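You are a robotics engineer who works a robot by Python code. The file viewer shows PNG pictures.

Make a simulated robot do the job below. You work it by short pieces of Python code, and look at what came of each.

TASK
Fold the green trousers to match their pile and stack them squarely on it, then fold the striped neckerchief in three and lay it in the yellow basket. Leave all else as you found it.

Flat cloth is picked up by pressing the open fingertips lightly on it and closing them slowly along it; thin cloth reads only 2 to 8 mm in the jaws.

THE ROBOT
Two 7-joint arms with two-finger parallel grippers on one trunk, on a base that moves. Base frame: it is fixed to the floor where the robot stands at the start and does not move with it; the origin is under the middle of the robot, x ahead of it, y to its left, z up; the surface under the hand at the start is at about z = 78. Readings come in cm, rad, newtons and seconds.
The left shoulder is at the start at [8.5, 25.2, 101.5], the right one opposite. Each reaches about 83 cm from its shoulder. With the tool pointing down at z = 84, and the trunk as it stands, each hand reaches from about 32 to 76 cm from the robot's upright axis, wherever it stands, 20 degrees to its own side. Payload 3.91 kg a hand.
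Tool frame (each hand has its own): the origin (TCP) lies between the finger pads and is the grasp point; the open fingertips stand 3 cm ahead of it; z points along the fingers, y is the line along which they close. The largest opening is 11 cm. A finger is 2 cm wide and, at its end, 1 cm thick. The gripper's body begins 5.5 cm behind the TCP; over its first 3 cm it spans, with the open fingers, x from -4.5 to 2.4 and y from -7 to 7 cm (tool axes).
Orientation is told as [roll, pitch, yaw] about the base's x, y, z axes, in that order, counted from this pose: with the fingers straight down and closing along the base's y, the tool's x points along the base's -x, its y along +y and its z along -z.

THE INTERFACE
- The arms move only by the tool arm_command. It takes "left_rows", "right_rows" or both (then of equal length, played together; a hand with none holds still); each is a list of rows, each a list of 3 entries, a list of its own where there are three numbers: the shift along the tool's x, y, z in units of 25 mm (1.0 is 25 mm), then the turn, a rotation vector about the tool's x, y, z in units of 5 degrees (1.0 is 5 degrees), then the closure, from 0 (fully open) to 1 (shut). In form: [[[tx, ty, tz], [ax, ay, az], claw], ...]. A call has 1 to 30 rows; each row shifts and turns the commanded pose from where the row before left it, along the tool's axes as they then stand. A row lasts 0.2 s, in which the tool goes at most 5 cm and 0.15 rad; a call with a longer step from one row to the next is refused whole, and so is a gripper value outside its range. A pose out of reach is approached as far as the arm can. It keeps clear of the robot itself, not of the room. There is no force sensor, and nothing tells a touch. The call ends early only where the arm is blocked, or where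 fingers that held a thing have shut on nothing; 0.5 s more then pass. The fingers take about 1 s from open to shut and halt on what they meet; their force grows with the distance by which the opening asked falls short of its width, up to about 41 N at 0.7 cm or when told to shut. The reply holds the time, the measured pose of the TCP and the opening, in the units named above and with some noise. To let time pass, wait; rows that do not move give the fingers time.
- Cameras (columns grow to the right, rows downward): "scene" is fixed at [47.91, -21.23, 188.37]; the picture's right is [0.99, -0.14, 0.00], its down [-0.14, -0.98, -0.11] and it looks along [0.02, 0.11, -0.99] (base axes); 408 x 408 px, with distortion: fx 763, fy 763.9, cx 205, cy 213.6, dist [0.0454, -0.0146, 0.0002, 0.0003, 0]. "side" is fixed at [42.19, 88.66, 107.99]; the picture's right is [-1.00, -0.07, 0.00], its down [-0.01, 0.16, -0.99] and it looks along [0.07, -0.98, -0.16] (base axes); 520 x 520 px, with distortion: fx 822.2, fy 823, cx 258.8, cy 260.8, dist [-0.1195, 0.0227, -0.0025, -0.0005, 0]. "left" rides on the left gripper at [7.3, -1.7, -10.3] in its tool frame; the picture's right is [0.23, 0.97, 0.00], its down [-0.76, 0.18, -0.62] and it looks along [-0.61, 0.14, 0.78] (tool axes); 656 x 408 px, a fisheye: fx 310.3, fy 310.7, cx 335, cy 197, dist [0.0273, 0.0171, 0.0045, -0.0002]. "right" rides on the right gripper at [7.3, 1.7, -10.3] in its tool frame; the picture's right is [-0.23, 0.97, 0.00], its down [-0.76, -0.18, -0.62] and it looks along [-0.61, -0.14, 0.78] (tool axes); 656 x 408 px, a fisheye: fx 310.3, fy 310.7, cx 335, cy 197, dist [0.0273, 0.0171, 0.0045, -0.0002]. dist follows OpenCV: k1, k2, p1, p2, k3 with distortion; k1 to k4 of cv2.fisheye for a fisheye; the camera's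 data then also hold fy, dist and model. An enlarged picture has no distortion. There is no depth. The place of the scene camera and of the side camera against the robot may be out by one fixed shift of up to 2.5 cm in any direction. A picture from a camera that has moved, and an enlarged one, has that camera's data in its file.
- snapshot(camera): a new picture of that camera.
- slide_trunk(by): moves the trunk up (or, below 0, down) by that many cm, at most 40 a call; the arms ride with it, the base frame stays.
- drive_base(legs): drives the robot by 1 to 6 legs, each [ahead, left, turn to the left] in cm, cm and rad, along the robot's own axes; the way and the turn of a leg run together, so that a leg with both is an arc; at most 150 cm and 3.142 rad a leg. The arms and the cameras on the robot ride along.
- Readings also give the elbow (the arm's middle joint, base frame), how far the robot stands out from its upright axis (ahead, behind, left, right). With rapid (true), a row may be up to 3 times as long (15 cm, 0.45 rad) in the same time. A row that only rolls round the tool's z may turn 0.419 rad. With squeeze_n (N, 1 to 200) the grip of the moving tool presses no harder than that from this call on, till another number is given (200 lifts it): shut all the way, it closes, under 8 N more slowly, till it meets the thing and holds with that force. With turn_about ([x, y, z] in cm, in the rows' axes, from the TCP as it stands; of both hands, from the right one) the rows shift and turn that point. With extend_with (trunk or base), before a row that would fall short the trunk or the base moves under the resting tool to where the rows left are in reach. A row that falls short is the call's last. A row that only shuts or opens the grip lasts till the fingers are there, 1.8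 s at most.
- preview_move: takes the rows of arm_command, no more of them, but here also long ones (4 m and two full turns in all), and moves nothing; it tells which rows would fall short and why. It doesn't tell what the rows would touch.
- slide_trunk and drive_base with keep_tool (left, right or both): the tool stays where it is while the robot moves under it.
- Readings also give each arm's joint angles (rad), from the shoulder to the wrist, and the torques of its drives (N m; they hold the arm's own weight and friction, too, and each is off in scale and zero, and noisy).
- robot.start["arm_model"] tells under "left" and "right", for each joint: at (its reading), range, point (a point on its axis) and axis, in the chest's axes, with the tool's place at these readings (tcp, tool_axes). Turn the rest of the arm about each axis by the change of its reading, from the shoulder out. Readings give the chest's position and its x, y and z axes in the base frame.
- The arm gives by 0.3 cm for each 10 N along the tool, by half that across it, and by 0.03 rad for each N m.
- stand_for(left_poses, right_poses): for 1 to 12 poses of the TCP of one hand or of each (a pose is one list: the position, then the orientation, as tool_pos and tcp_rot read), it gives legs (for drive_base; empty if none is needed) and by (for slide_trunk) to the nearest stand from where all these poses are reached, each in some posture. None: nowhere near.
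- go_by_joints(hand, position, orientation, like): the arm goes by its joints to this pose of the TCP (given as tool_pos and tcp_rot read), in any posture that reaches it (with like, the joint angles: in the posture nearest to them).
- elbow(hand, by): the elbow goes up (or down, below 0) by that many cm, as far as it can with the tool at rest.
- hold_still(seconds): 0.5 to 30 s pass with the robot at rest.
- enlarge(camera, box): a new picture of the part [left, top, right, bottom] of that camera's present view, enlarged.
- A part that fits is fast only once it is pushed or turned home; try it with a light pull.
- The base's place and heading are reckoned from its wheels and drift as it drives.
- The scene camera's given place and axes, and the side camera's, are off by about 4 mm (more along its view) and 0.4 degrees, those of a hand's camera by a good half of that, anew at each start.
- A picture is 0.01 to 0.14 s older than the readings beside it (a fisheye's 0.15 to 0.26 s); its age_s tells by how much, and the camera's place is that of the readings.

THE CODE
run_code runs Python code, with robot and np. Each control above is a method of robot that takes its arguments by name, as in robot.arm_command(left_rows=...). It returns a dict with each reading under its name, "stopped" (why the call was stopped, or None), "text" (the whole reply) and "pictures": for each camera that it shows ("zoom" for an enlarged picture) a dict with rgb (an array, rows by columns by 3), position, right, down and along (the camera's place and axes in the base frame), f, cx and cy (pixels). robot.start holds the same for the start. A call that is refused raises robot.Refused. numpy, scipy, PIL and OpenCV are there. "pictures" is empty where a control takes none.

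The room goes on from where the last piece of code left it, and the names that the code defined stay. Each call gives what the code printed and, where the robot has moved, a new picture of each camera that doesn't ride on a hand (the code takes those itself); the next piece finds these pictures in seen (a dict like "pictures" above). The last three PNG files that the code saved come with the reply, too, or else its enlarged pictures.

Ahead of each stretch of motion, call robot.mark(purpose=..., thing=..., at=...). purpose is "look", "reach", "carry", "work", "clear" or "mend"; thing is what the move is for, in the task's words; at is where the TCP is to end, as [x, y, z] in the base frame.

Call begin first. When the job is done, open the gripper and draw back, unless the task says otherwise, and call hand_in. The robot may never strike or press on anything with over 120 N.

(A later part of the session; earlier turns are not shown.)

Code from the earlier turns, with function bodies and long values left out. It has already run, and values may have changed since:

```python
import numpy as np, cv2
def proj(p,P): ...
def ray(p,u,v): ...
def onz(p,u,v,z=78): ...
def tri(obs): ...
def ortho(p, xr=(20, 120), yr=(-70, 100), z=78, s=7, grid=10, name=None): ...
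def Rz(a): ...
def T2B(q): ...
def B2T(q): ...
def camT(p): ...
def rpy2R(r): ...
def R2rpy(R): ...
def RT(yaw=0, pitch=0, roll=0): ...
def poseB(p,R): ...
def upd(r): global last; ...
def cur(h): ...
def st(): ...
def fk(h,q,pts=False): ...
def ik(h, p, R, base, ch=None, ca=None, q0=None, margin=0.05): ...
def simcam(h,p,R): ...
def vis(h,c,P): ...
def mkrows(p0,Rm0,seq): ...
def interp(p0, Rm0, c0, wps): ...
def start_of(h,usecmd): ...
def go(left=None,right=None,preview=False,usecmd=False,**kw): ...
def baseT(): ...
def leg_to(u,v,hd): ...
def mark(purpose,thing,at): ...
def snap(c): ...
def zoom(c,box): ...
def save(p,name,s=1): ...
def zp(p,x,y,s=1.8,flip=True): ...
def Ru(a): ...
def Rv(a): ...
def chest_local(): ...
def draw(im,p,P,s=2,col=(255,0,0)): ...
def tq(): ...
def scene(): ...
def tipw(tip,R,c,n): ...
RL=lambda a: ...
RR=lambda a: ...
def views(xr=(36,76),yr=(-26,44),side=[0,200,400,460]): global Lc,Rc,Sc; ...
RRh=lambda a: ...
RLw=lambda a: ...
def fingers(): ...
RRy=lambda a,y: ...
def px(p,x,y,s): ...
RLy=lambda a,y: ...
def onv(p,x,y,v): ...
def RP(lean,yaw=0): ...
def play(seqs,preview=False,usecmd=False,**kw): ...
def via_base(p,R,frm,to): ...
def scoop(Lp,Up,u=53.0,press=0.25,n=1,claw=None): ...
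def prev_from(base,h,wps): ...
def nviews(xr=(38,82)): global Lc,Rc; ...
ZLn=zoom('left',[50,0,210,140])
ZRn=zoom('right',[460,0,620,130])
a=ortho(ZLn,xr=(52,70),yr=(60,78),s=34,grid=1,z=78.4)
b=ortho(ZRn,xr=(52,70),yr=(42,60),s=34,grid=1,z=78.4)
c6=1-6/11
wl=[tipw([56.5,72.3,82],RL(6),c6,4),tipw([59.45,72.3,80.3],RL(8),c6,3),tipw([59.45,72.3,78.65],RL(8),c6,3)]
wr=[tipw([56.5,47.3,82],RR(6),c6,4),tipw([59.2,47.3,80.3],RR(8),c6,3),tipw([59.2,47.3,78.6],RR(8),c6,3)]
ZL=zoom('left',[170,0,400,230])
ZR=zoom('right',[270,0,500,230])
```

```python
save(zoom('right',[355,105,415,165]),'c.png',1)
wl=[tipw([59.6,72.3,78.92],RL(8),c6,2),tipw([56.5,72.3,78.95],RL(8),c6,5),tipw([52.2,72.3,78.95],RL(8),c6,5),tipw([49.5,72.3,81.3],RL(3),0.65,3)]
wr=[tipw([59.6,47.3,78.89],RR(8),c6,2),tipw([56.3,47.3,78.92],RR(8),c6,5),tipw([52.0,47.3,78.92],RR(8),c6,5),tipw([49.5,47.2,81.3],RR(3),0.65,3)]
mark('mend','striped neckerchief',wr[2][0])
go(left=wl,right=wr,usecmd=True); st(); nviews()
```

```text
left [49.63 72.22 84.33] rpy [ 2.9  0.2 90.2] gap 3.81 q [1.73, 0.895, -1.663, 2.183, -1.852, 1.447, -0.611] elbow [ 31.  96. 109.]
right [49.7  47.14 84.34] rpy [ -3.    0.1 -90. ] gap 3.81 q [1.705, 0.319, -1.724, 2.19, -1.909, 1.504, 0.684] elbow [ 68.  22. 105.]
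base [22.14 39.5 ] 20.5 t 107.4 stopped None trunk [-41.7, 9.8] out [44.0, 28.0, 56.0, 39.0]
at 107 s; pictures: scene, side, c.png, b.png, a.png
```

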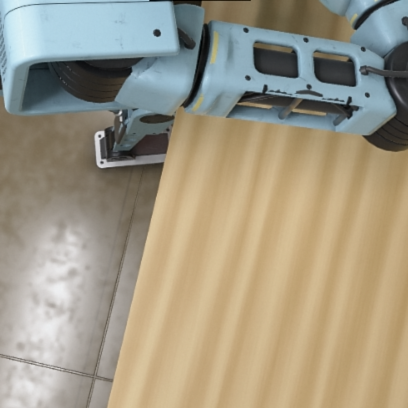

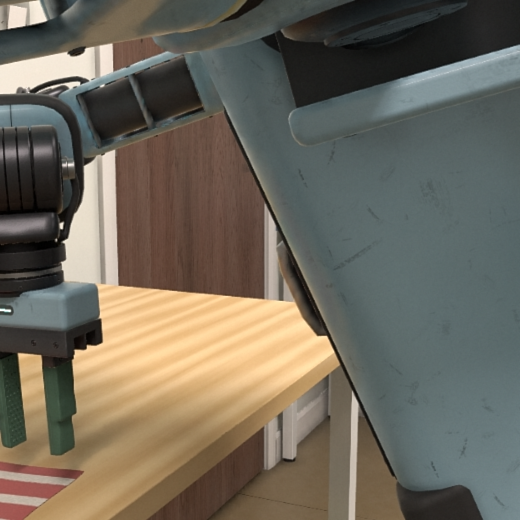

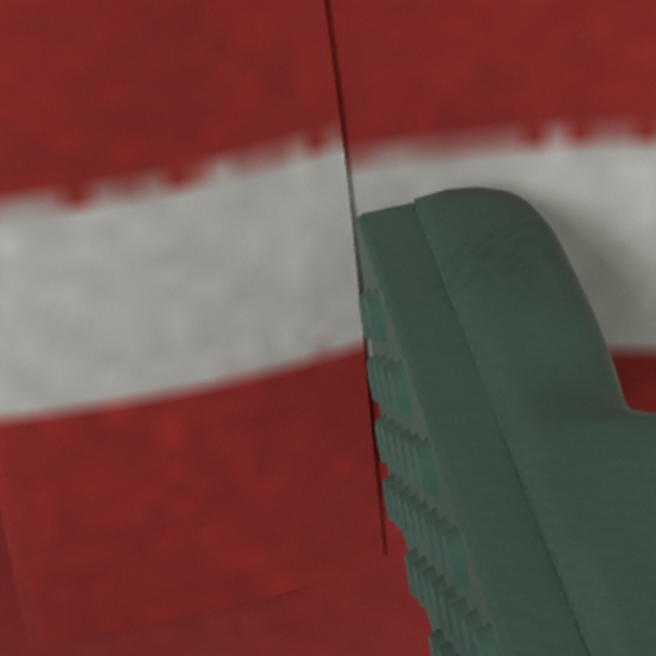

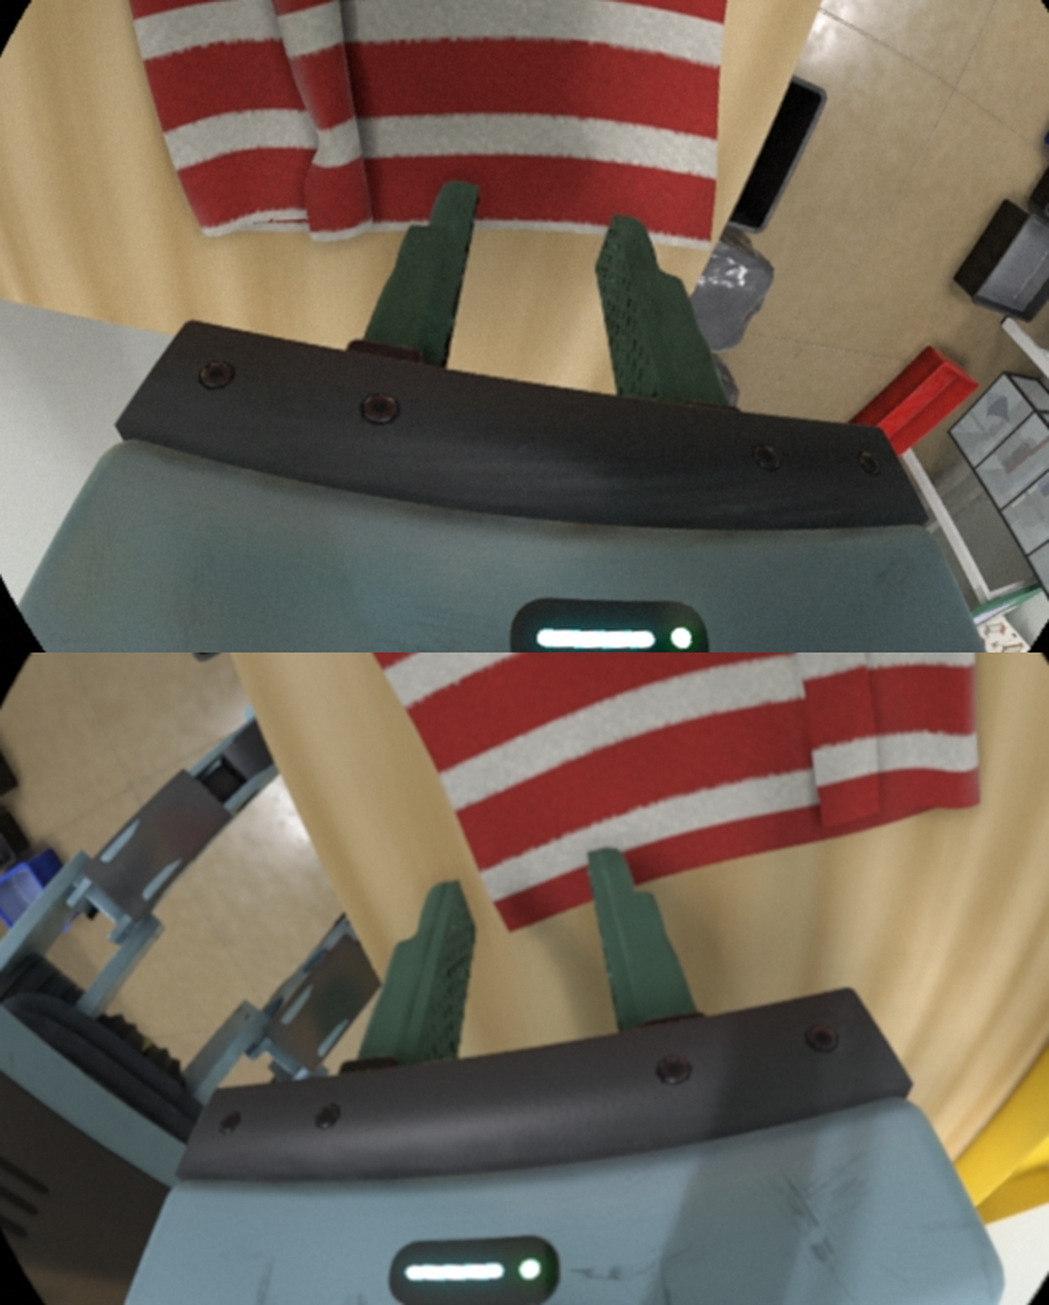

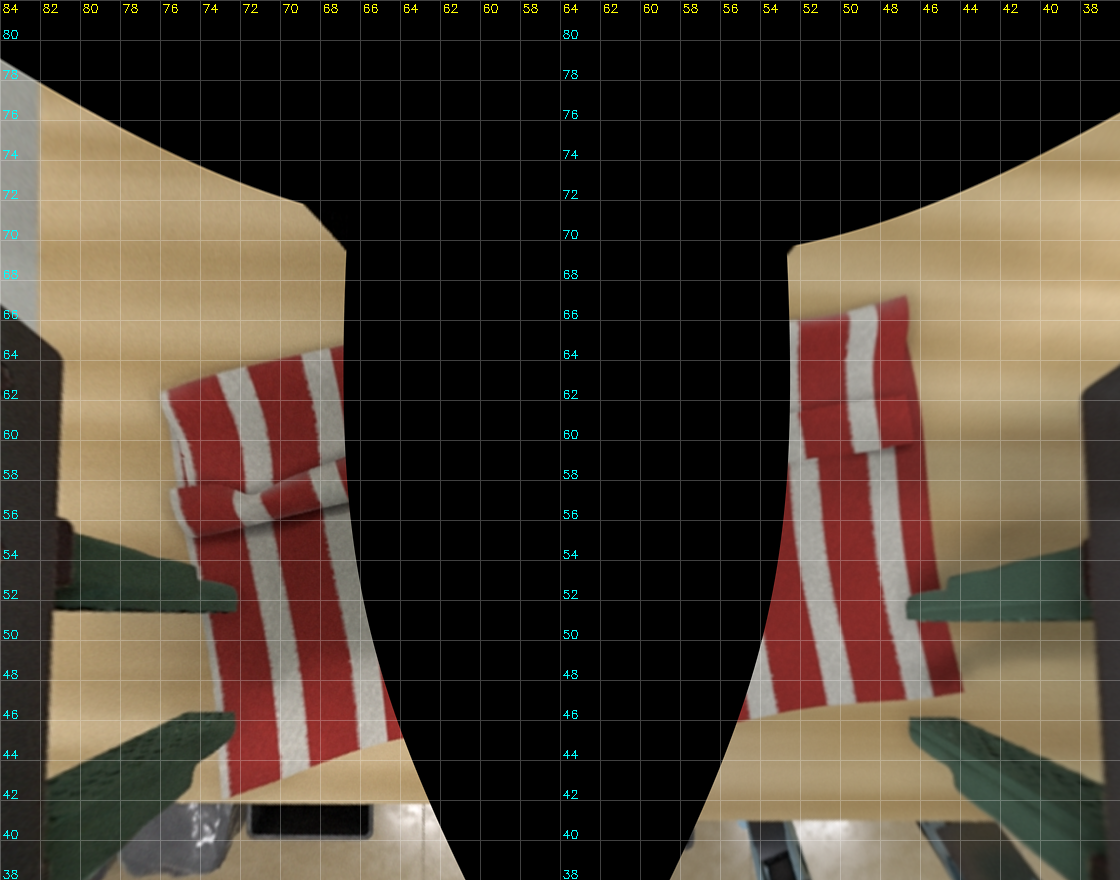

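```python
ZLn=zoom('left',[100,0,260,160]); ZRn=zoom('right',[480,0,630,130])
save(ZLn,'a.png',1.6); save(ZRn,'b.png',1.6)
a=ortho(ZLn,xr=(50,68),yr=(60,78),s=34,grid=1,z=78.4); b=ortho(ZRn,xr=(52,70),yr=(42,60),s=34,grid=1,z=78.4); save(np.hstack([a,b]),'c.png')
```

```text
at 107 s; pictures: a.png, b.png, c.png
```

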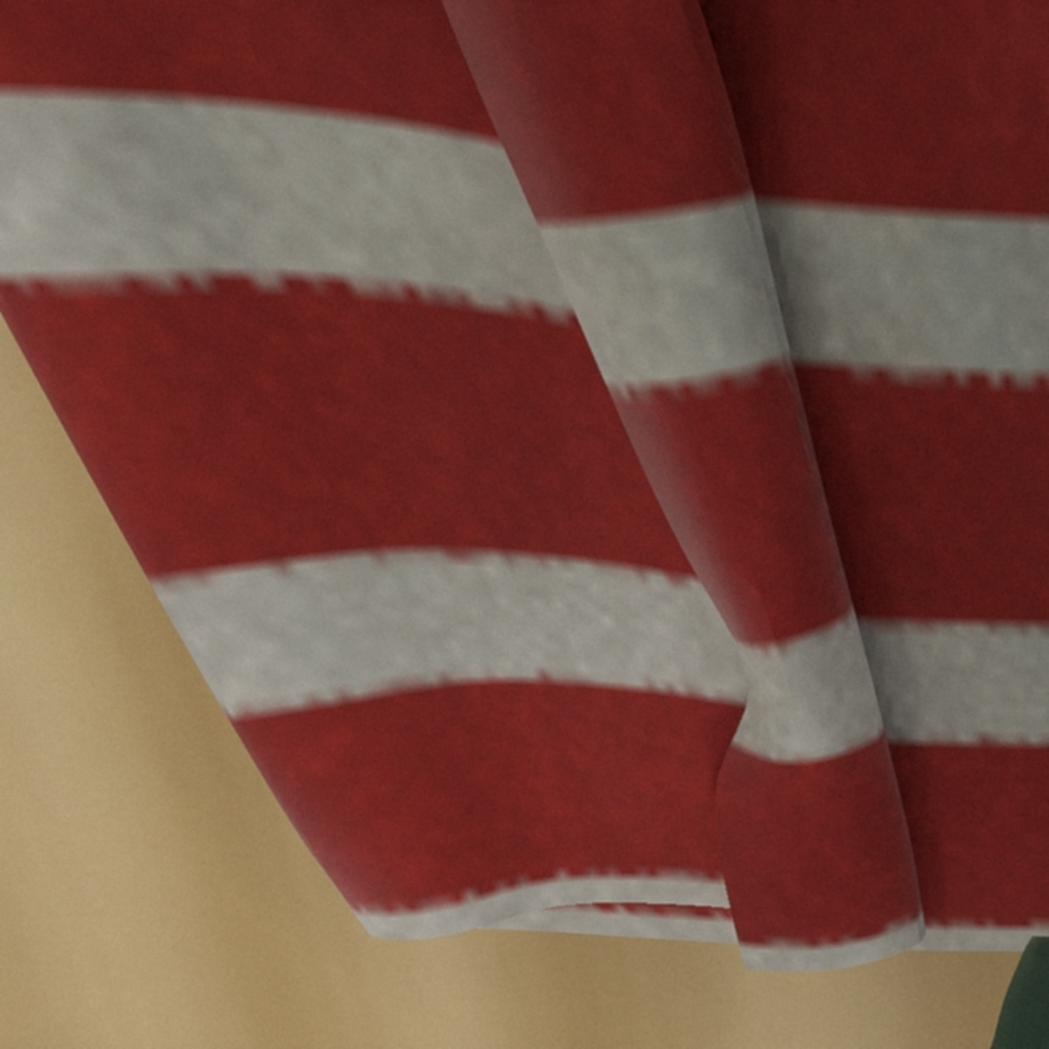

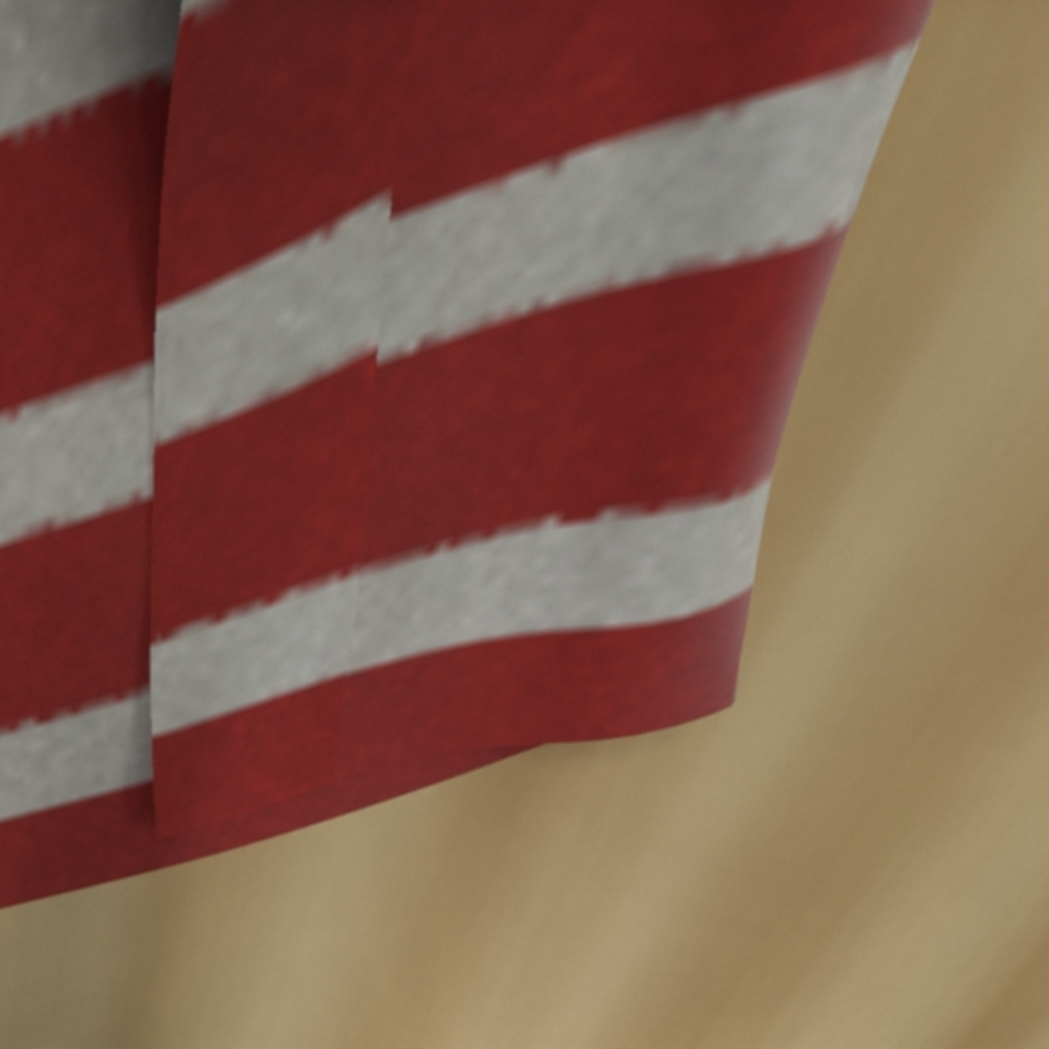

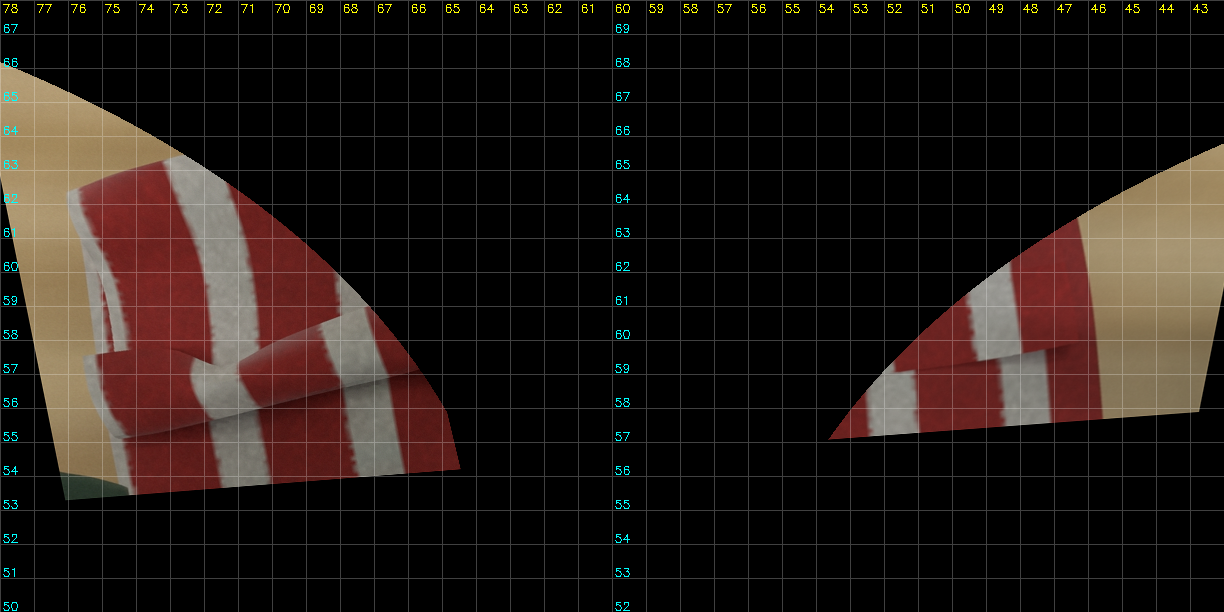

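```python
def spread(h,pin,gap,tilt,z,n,yaw=11):
    # pin: (u,v) of the pinning finger's pad face; the other finger lies toward the robot
    e=np.array([np.cos(np.radians(yaw)),np.sin(np.radians(yaw))]); c=np.array(pin)-e*gap/2
    R=Rz(np.radians(yaw))@(RL(tilt) if h=='left' else RR(tilt))
    return tipw([c[0],c[1],z],R,1-gap/11,n)
pL=(58.8,73.2); pR=(63.65,48.6)
wl=[spread('left',pL,1.5,3.3,81.2,5),spread('left',pL,1.5,3.3,78.1,4)]
wr=[spread('right',pR,1.5,3.3,81.2,5),spread('right',pR,1.5,3.3,78.05,4)]
mark('mend','striped neckerchief',wr[-1][0])
go(left=wl,right=wr,usecmd=True); st()
ZL=zoom('left',[230,20,440,230]); ZR=zoom('right',[230,20,440,230]); top=np.hstack([ZL['rgb'],ZR['rgb']])
go(left=[spread('left',pL,3.9,2.0,78.08,5)],right=[spread('right',pR,3.9,2.0,78.03,5)],usecmd=True); st()
ZL=zoom('left',[230,20,440,230]); ZR=zoom('right',[230,20,440,230]); save(np.vstack([top,np.hstack([ZL['rgb'],ZR['rgb']])]),'a.png',0.9)
```

```text
left [58.26 73.09 81.38] rpy [  3.2   0.2 101. ] gap 1.49 q [1.707, 0.71, -1.644, 1.812, -1.812, 1.4, -0.606] elbow [ 36.  92. 107.]
right [63.03 48.41 81.35] rpy [ -3.4   0.  -79.1] gap 1.49 q [1.737, 0.41, -1.716, 1.815, -1.815, 1.389, 0.037] elbow [ 68.  19. 107.]
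base [22.14 39.5 ] 20.5 t 109.5 stopped None trunk [-41.7, 9.8] out [52.0, 28.0, 51.0, 42.0]
left [57.14 72.79 81.33] rpy [ 1.300e+00 -1.000e-01  1.009e+02] gap 3.94 q [1.7, 0.74, -1.651, 1.885, -1.861, 1.386, -0.555] elbow [ 35.  93. 107.]
right [62.01 48.29 81.31] rpy [ -1.8   0.2 -79.2] gap 3.91 q [1.735, 0.41, -1.728, 1.866, -1.859, 1.391, 0.096] elbow [ 69.  19. 107.]
base [22.15 39.5 ] 20.5 t 110.8 stopped None trunk [-41.7, 9.8] out [51.0, 28.0, 52.0, 42.0]
at 111 s; pictures: scene, side, a.png
```

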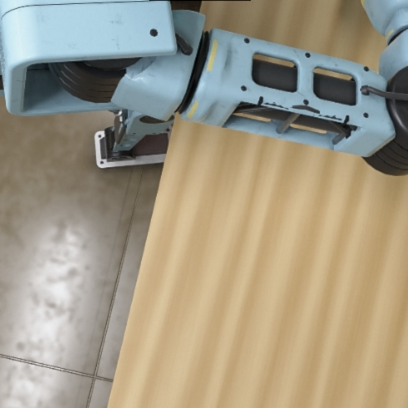

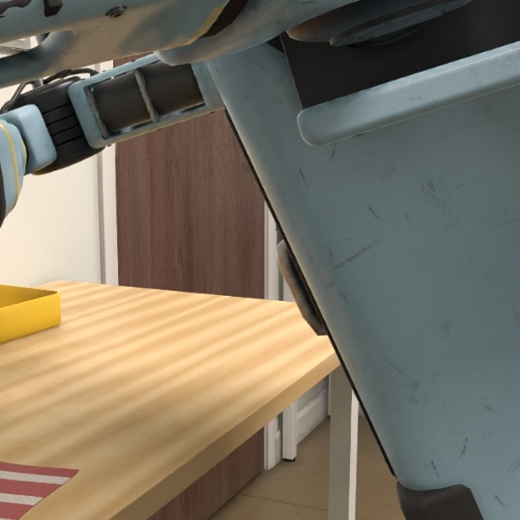

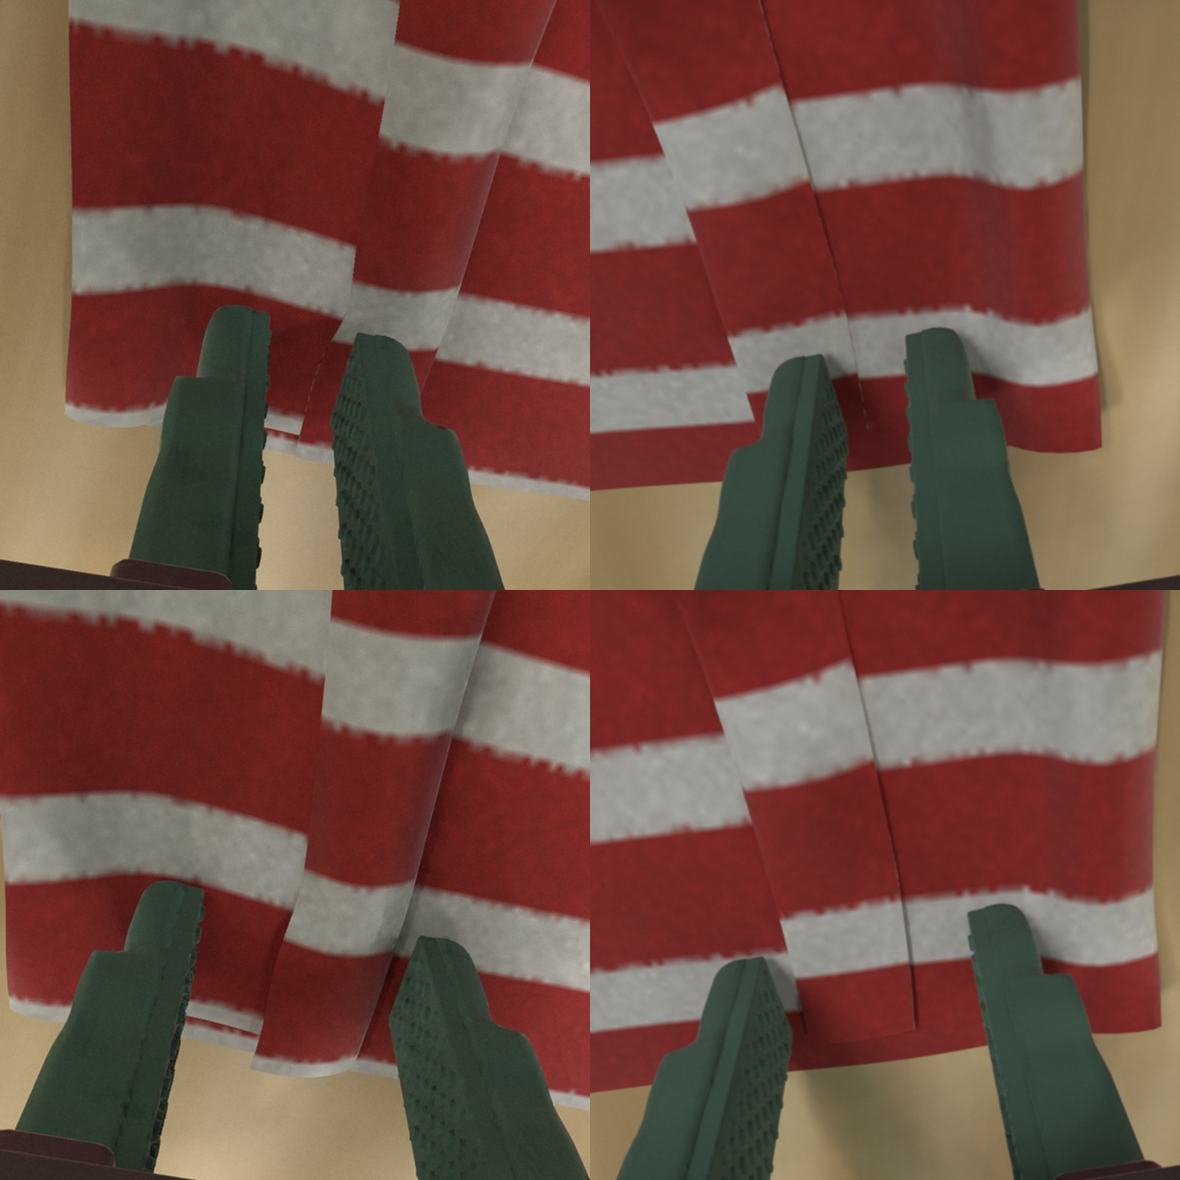

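```python
e=np.array([np.cos(np.radians(11)),np.sin(np.radians(11))])
pL2=np.array(pL)+1.3*e; pR2=np.array(pR)+1.3*e
wl=[spread('left',np.array(pL)+0.3*e,3.9,1.2,79.9,2),spread('left',pL2,2.6,0.9,79.9,3),spread('left',pL2,2.6,0.9,77.9,4)]
wr=[spread('right',np.array(pR)+0.3*e,3.9,1.2,79.6,2),spread('right',pR2,2.6,0.9,79.6,3),spread('right',pR2,2.6,0.9,77.85,4)]
mark('mend','striped neckerchief',wr[-1][0])
go(left=wl,right=wr,usecmd=True); st()
ZL=zoom('left',[210,0,460,250]); ZR=zoom('right',[210,0,460,250]); top=np.hstack([ZL['rgb'],ZR['rgb']])
go(left=[spread('left',pL2,4.4,0.6,77.9,4)],right=[spread('right',pR2,4.4,0.6,77.85,4)],usecmd=True); st()
ZL=zoom('left',[210,0,460,250]); ZR=zoom('right',[210,0,460,250]); save(np.vstack([top,np.hstack([ZL['rgb'],ZR['rgb']])]),'a.png',0.9)
```

```text
left [58.92 73.18 81.32] rpy [  0.9  -0.2 101. ] gap 2.64 q [1.7, 0.709, -1.635, 1.817, -1.854, 1.388, -0.595] elbow [ 36.  92. 107.]
right [63.69 48.56 81.27] rpy [ -1.1   0.2 -79.1] gap 2.6 q [1.756, 0.407, -1.738, 1.817, -1.847, 1.37, 0.052] elbow [ 69.  19. 107.]
base [22.14 39.5 ] 20.5 t 113.0 stopped None trunk [-41.7, 9.8] out [53.0, 28.0, 51.0, 42.0]
left [58.11 73.03 81.32] rpy [4.00e-01 1.00e-01 1.01e+02] gap 4.37 q [1.695, 0.73, -1.637, 1.859, -1.869, 1.381, -0.572] elbow [ 35.  93. 107.]
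right [62.83 48.47 81.3 ] rpy [ -0.7  -0.1 -79.1] gap 4.34 q [1.754, 0.405, -1.744, 1.848, -1.862, 1.379, 0.087] elbow [ 69.  19. 107.]
base [22.14 39.5 ] 20.5 t 114.2 stopped None trunk [-41.7, 9.8] out [52.0, 28.0, 52.0, 42.0]
at 114 s; pictures: scene, side, a.png
```

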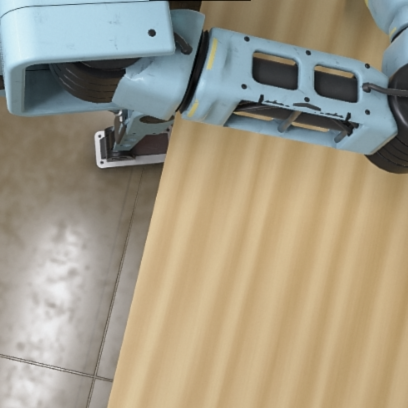

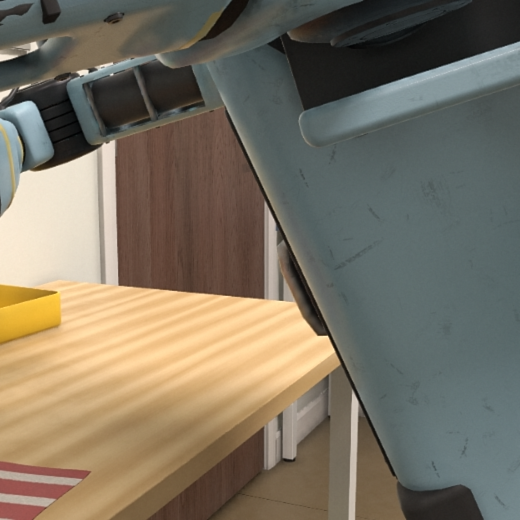

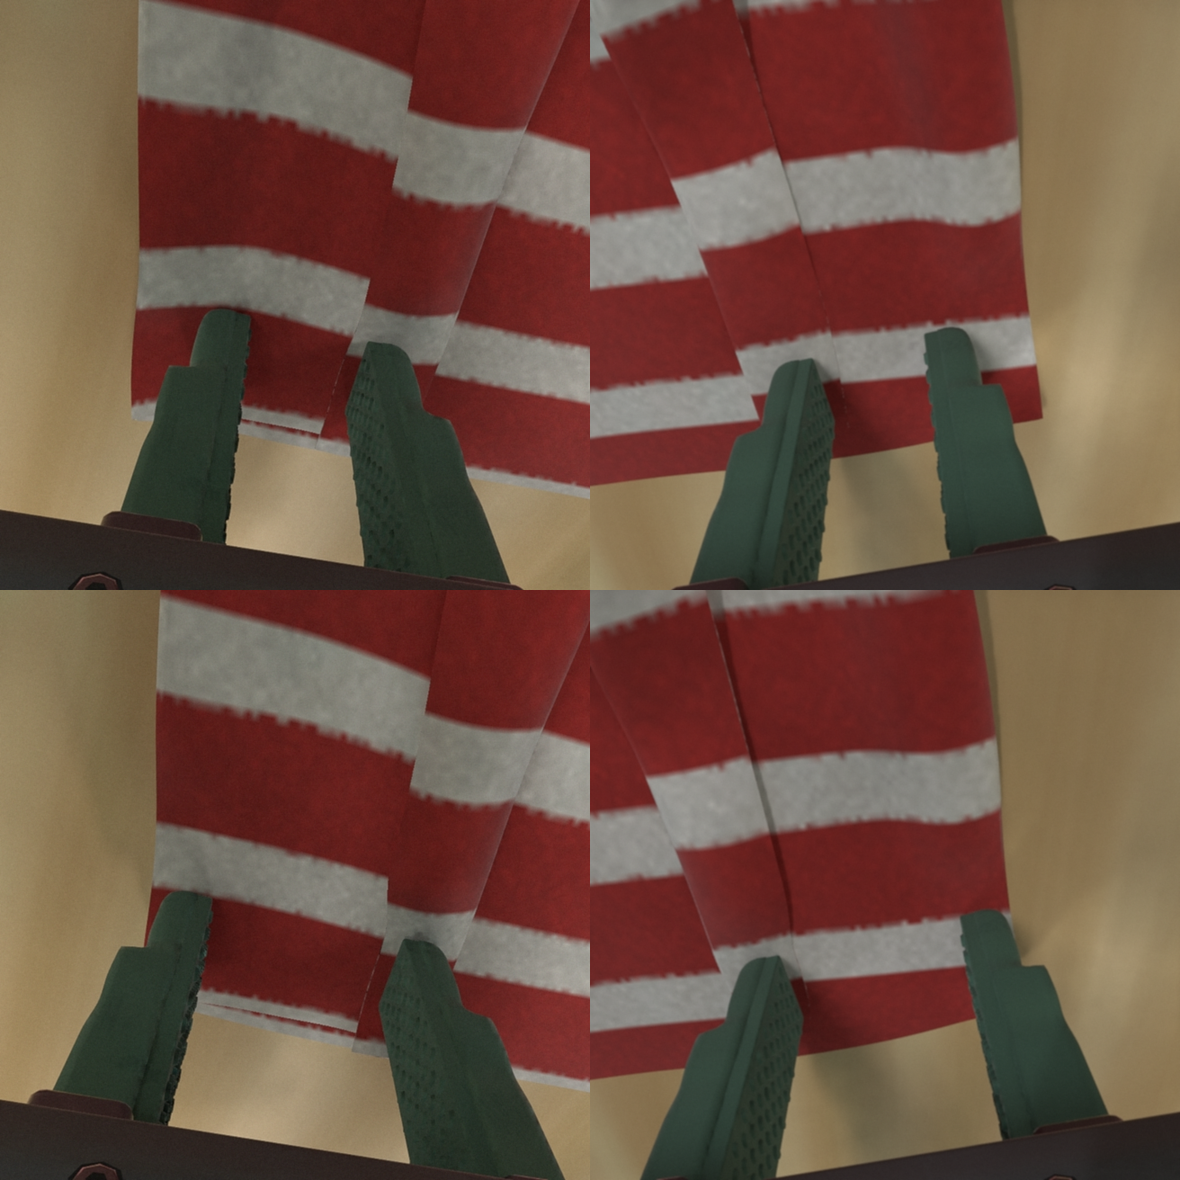

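```python
wl=[spread('left',pL2,4.4,1.45,77.88,2),spread('left',pL2,6.2,1.2,77.88,4)]
wr=[spread('right',pR2,4.4,1.35,77.83,2),spread('right',pR2,6.2,1.1,77.83,4)]
mark('mend','striped neckerchief',wr[-1][0])
go(left=wl,right=wr,usecmd=True); st()
ZL=zoom('left',[180,0,490,260]); ZR=zoom('right',[180,0,490,260]); save(np.hstack([ZL['rgb'],ZR['rgb']]),'a.png',1)
```

```text
left [57.22 72.81 81.3 ] rpy [ 4.00e-01 -1.00e-01  1.01e+02] gap 6.2 q [1.689, 0.745, -1.641, 1.894, -1.881, 1.384, -0.55] elbow [ 35.  93. 107.]
right [62.06 48.24 81.28] rpy [ -0.6   0.4 -79. ] gap 6.23 q [1.749, 0.412, -1.745, 1.878, -1.876, 1.377, 0.112] elbow [ 69.  19. 107.]
base [22.14 39.5 ] 20.5 t 115.8 stopped None trunk [-41.7, 9.8] out [51.0, 28.0, 52.0, 42.0]
at 116 s; pictures: scene, side, a.png
```

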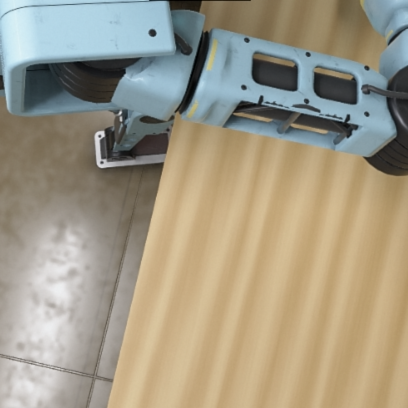

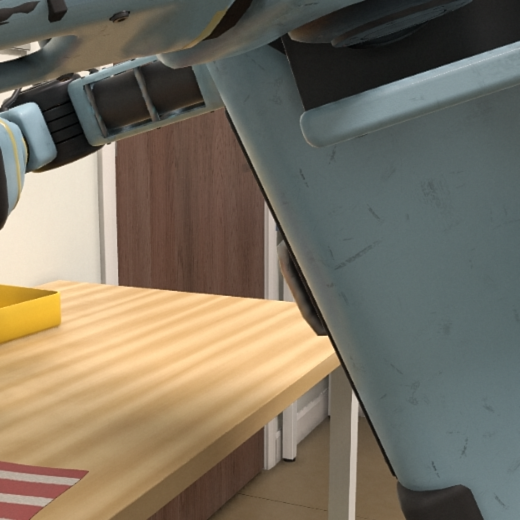

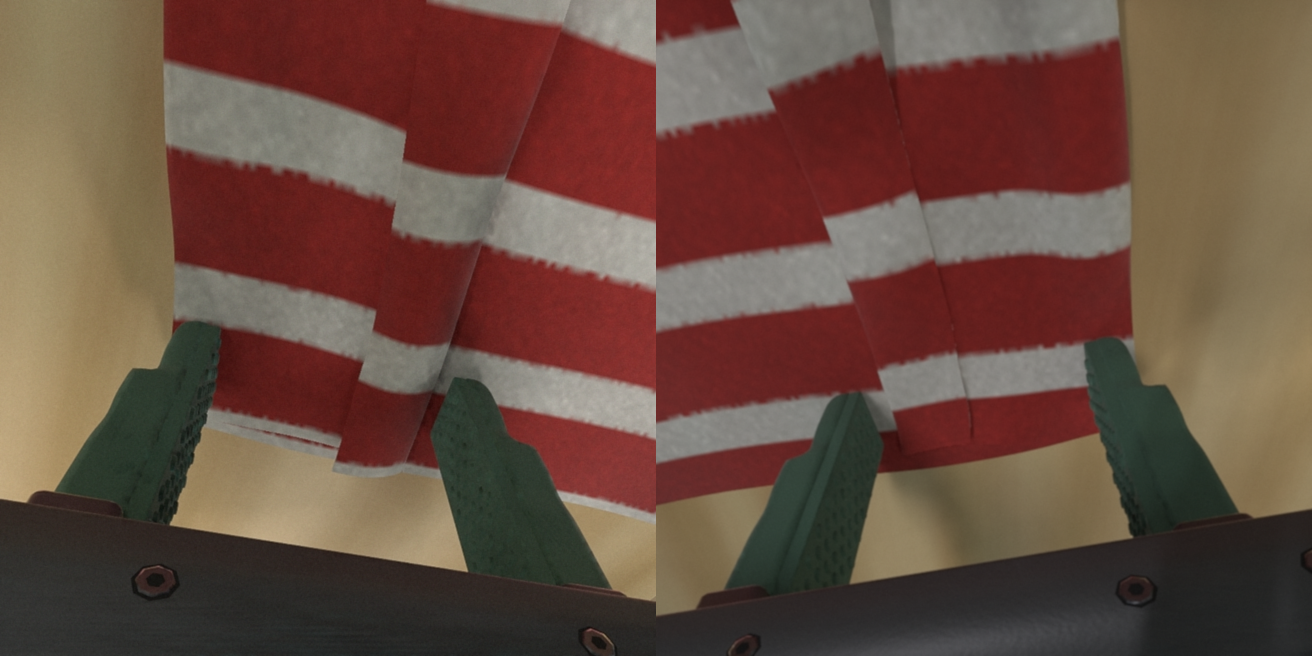

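```python
pL3=np.array([64.4,73.9]); pR3=pR2+[0.2,0]
wl=[spread('left',pL3,6.2,1.5,77.98,6,yaw=1)]
wr=[spread('right',pR3,6.2,1.4,77.93,6,yaw=1)]
cb=1-2.6/11
wl+=[spread('left',pL3+[-0.3,0],6.2,1.5,80.8,2,yaw=1),tipw([54,73,82],RL(0),0.6,3),tipw([46.8,72.6,81.5],RL(0),cb,4)]
wr+=[spread('right',pR3+[-0.3,0],6.2,1.4,80.8,2,yaw=1),tipw([54.5,48,82],RR(0),0.6,3),tipw([47.3,47.8,81.5],RR(0),cb,4)]
mark('mend','striped neckerchief',wr[0][0])
go(left=wl[:1],right=wr[:1],usecmd=True)
mark('reach','striped neckerchief',wr[-1][0])
go(left=wl[1:],right=wr[1:],usecmd=True); st(); nviews()
ZL=zoom('left',[215,0,455,240]); ZR=zoom('right',[215,0,455,240])
a=ortho(ZL,xr=(39,53),yr=(66,80),s=44,grid=1,z=78.15); b=ortho(ZR,xr=(39,53),yr=(40,54),s=44,grid=1,z=78.15); save(np.hstack([a,b]),'c.png')
```

```text
left [46.83 72.57 84.55] rpy [-0.1  0.1 90.1] gap 2.64 q [1.726, 0.986, -1.693, 2.311, -1.932, 1.415, -0.562] elbow [ 28.  97. 109.]
right [47.3  47.71 84.6 ] rpy [ -0.1   0.1 -89.8] gap 2.6 q [1.709, 0.236, -1.749, 2.224, -1.953, 1.555, 0.801] elbow [ 68.  24. 105.]
base [22.14 39.5 ] 20.5 t 119.8 stopped None trunk [-41.7, 9.8] out [45.0, 28.0, 58.0, 37.0]
at 120 s; pictures: scene, side, b.png, a.png, c.png
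```

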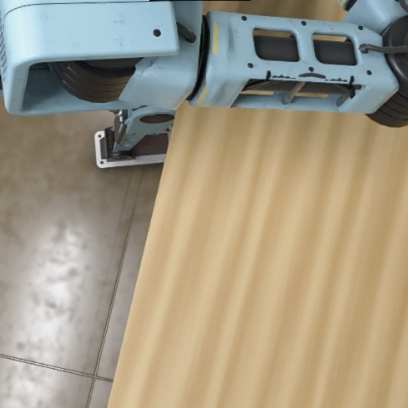

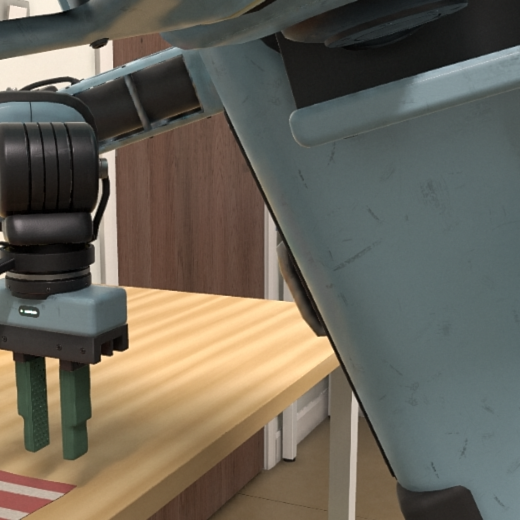

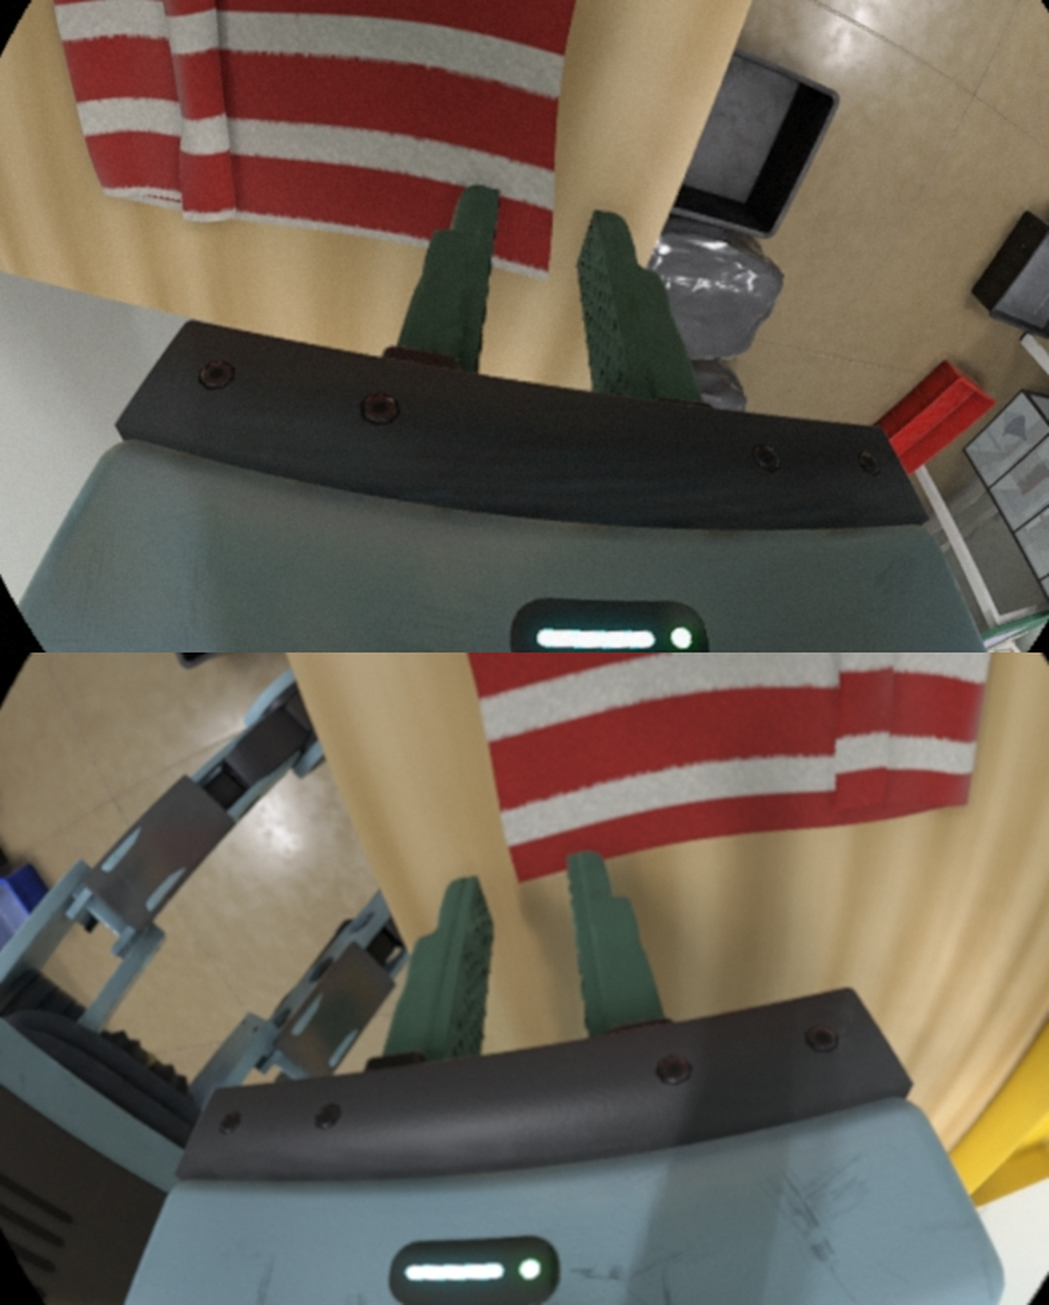

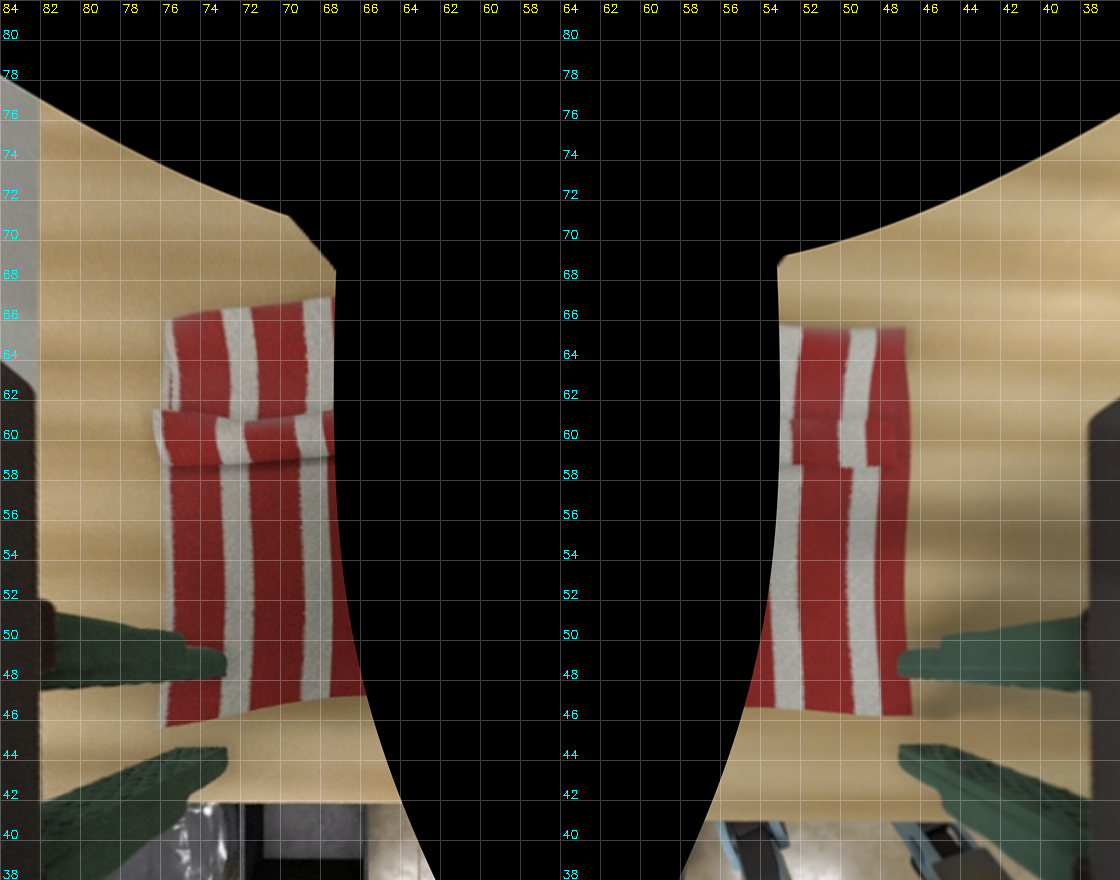

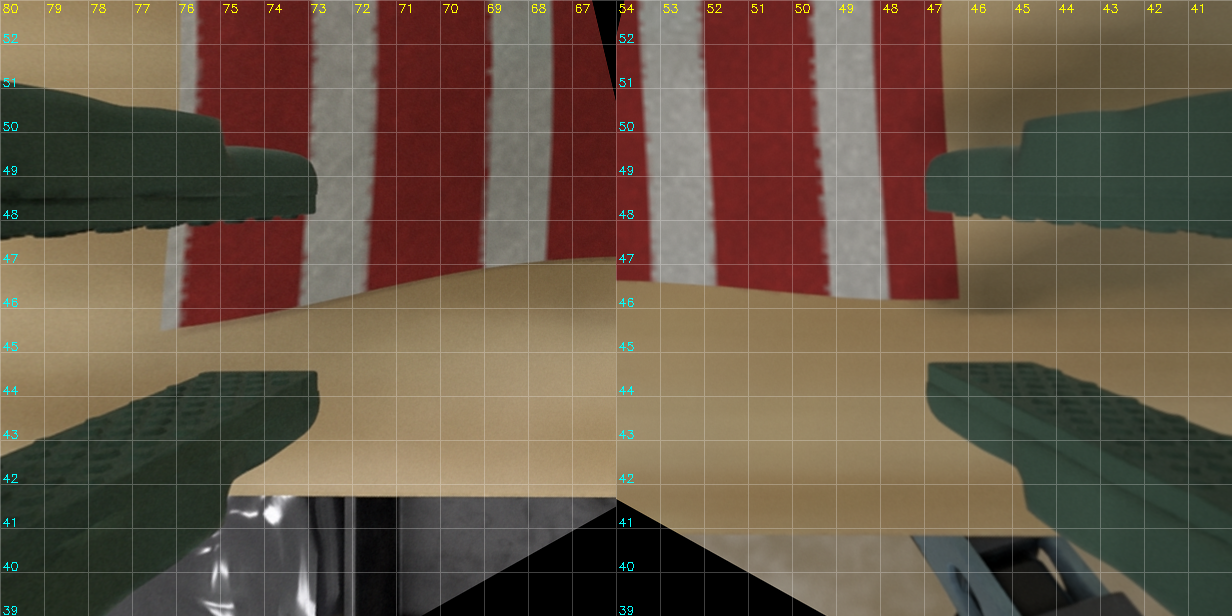

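```python
wl=[tipw([46.65,74.3,79.3],RL(-1),cb,3),tipw([46.65,74.3,77.9],RL(-1),cb,3)]
wr=[tipw([47.4,48.3,79.3],RR(-1),cb,3),tipw([47.4,48.3,77.85],RR(-1),cb,3)]
mark('reach','striped neckerchief',wr[-1][0])
go(left=wl,right=wr,usecmd=True); st()
ZL=zoom('left',[255,70,415,230]); ZR=zoom('right',[255,70,415,230]); top=np.hstack([ZL['rgb'],ZR['rgb']]); save(top,'a.png')
```

```text
left [46.61 74.21 81.2 ] rpy [-1.1 -0.1 90.1] gap 2.64 q [1.658, 1.018, -1.724, 2.26, -2.026, 1.34, -0.616] elbow [ 27.  97. 108.]
right [47.3  48.24 81.27] rpy [  1.    0.3 -89.9] gap 2.6 q [1.656, 0.22, -1.812, 2.162, -2.047, 1.52, 0.785] elbow [ 67.  25. 103.]
base [22.14 39.5 ] 20.5 t 121.1 stopped None trunk [-41.7, 9.8] out [44.0, 28.0, 58.0, 37.0]
at 121 s; pictures: scene, side, a.png
```

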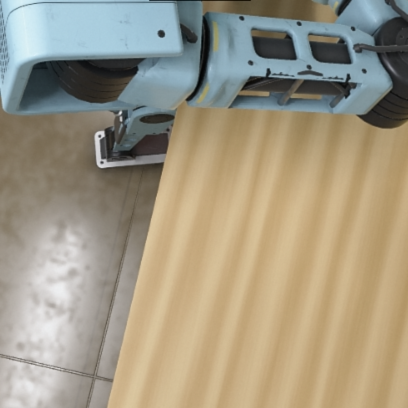

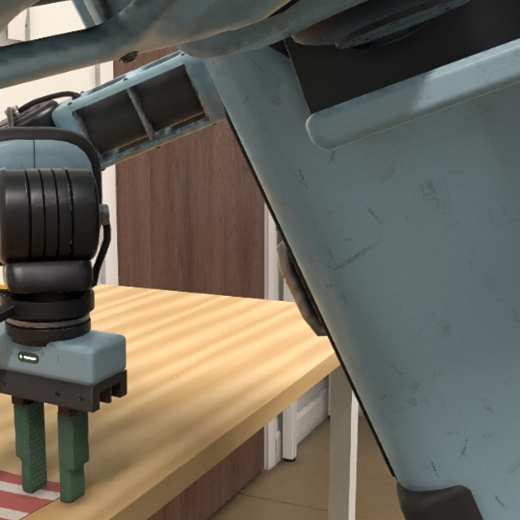

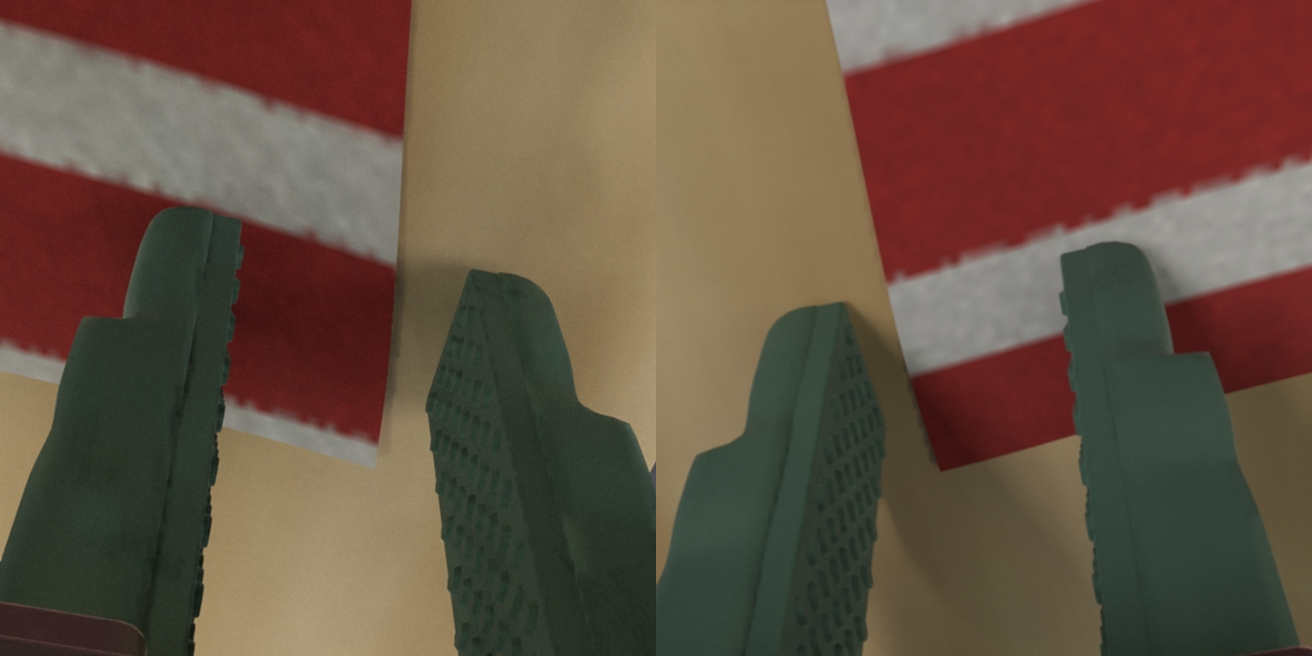

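```python
wl=[tipw([47.55,74.3,77.92],RL(-1),1,6)]
wr=[tipw([48.3,48.3,77.95],RR(-1),1,6)]
mark('reach','striped neckerchief',wr[-1][0])
go(left=wl,right=wr,usecmd=True); st()
ZL=zoom('left',[255,40,415,200]); ZR=zoom('right',[255,40,415,200]); top=np.hstack([ZL['rgb'],ZR['rgb']]); save(top,'a.png')
save(zoom('side',[0,420,110,520]),'c.png',1.5)
```

```text
left [47.41 74.17 81.22] rpy [-1.   0.  89.9] gap 0.0 q [1.662, 0.998, -1.716, 2.234, -2.009, 1.342, -0.63] elbow [ 27.  97. 108.]
right [48.07 48.28 81.31] rpy [  0.7   0.3 -89.9] gap 0.19 q [1.663, 0.236, -1.805, 2.152, -2.035, 1.51, 0.756] elbow [ 67.  24. 104.]
base [22.14 39.5 ] 20.5 t 122.7 stopped None trunk [-41.7, 9.8] out [44.0, 28.0, 58.0, 37.0]
at 123 s; pictures: scene, side, a.png, c.png
```

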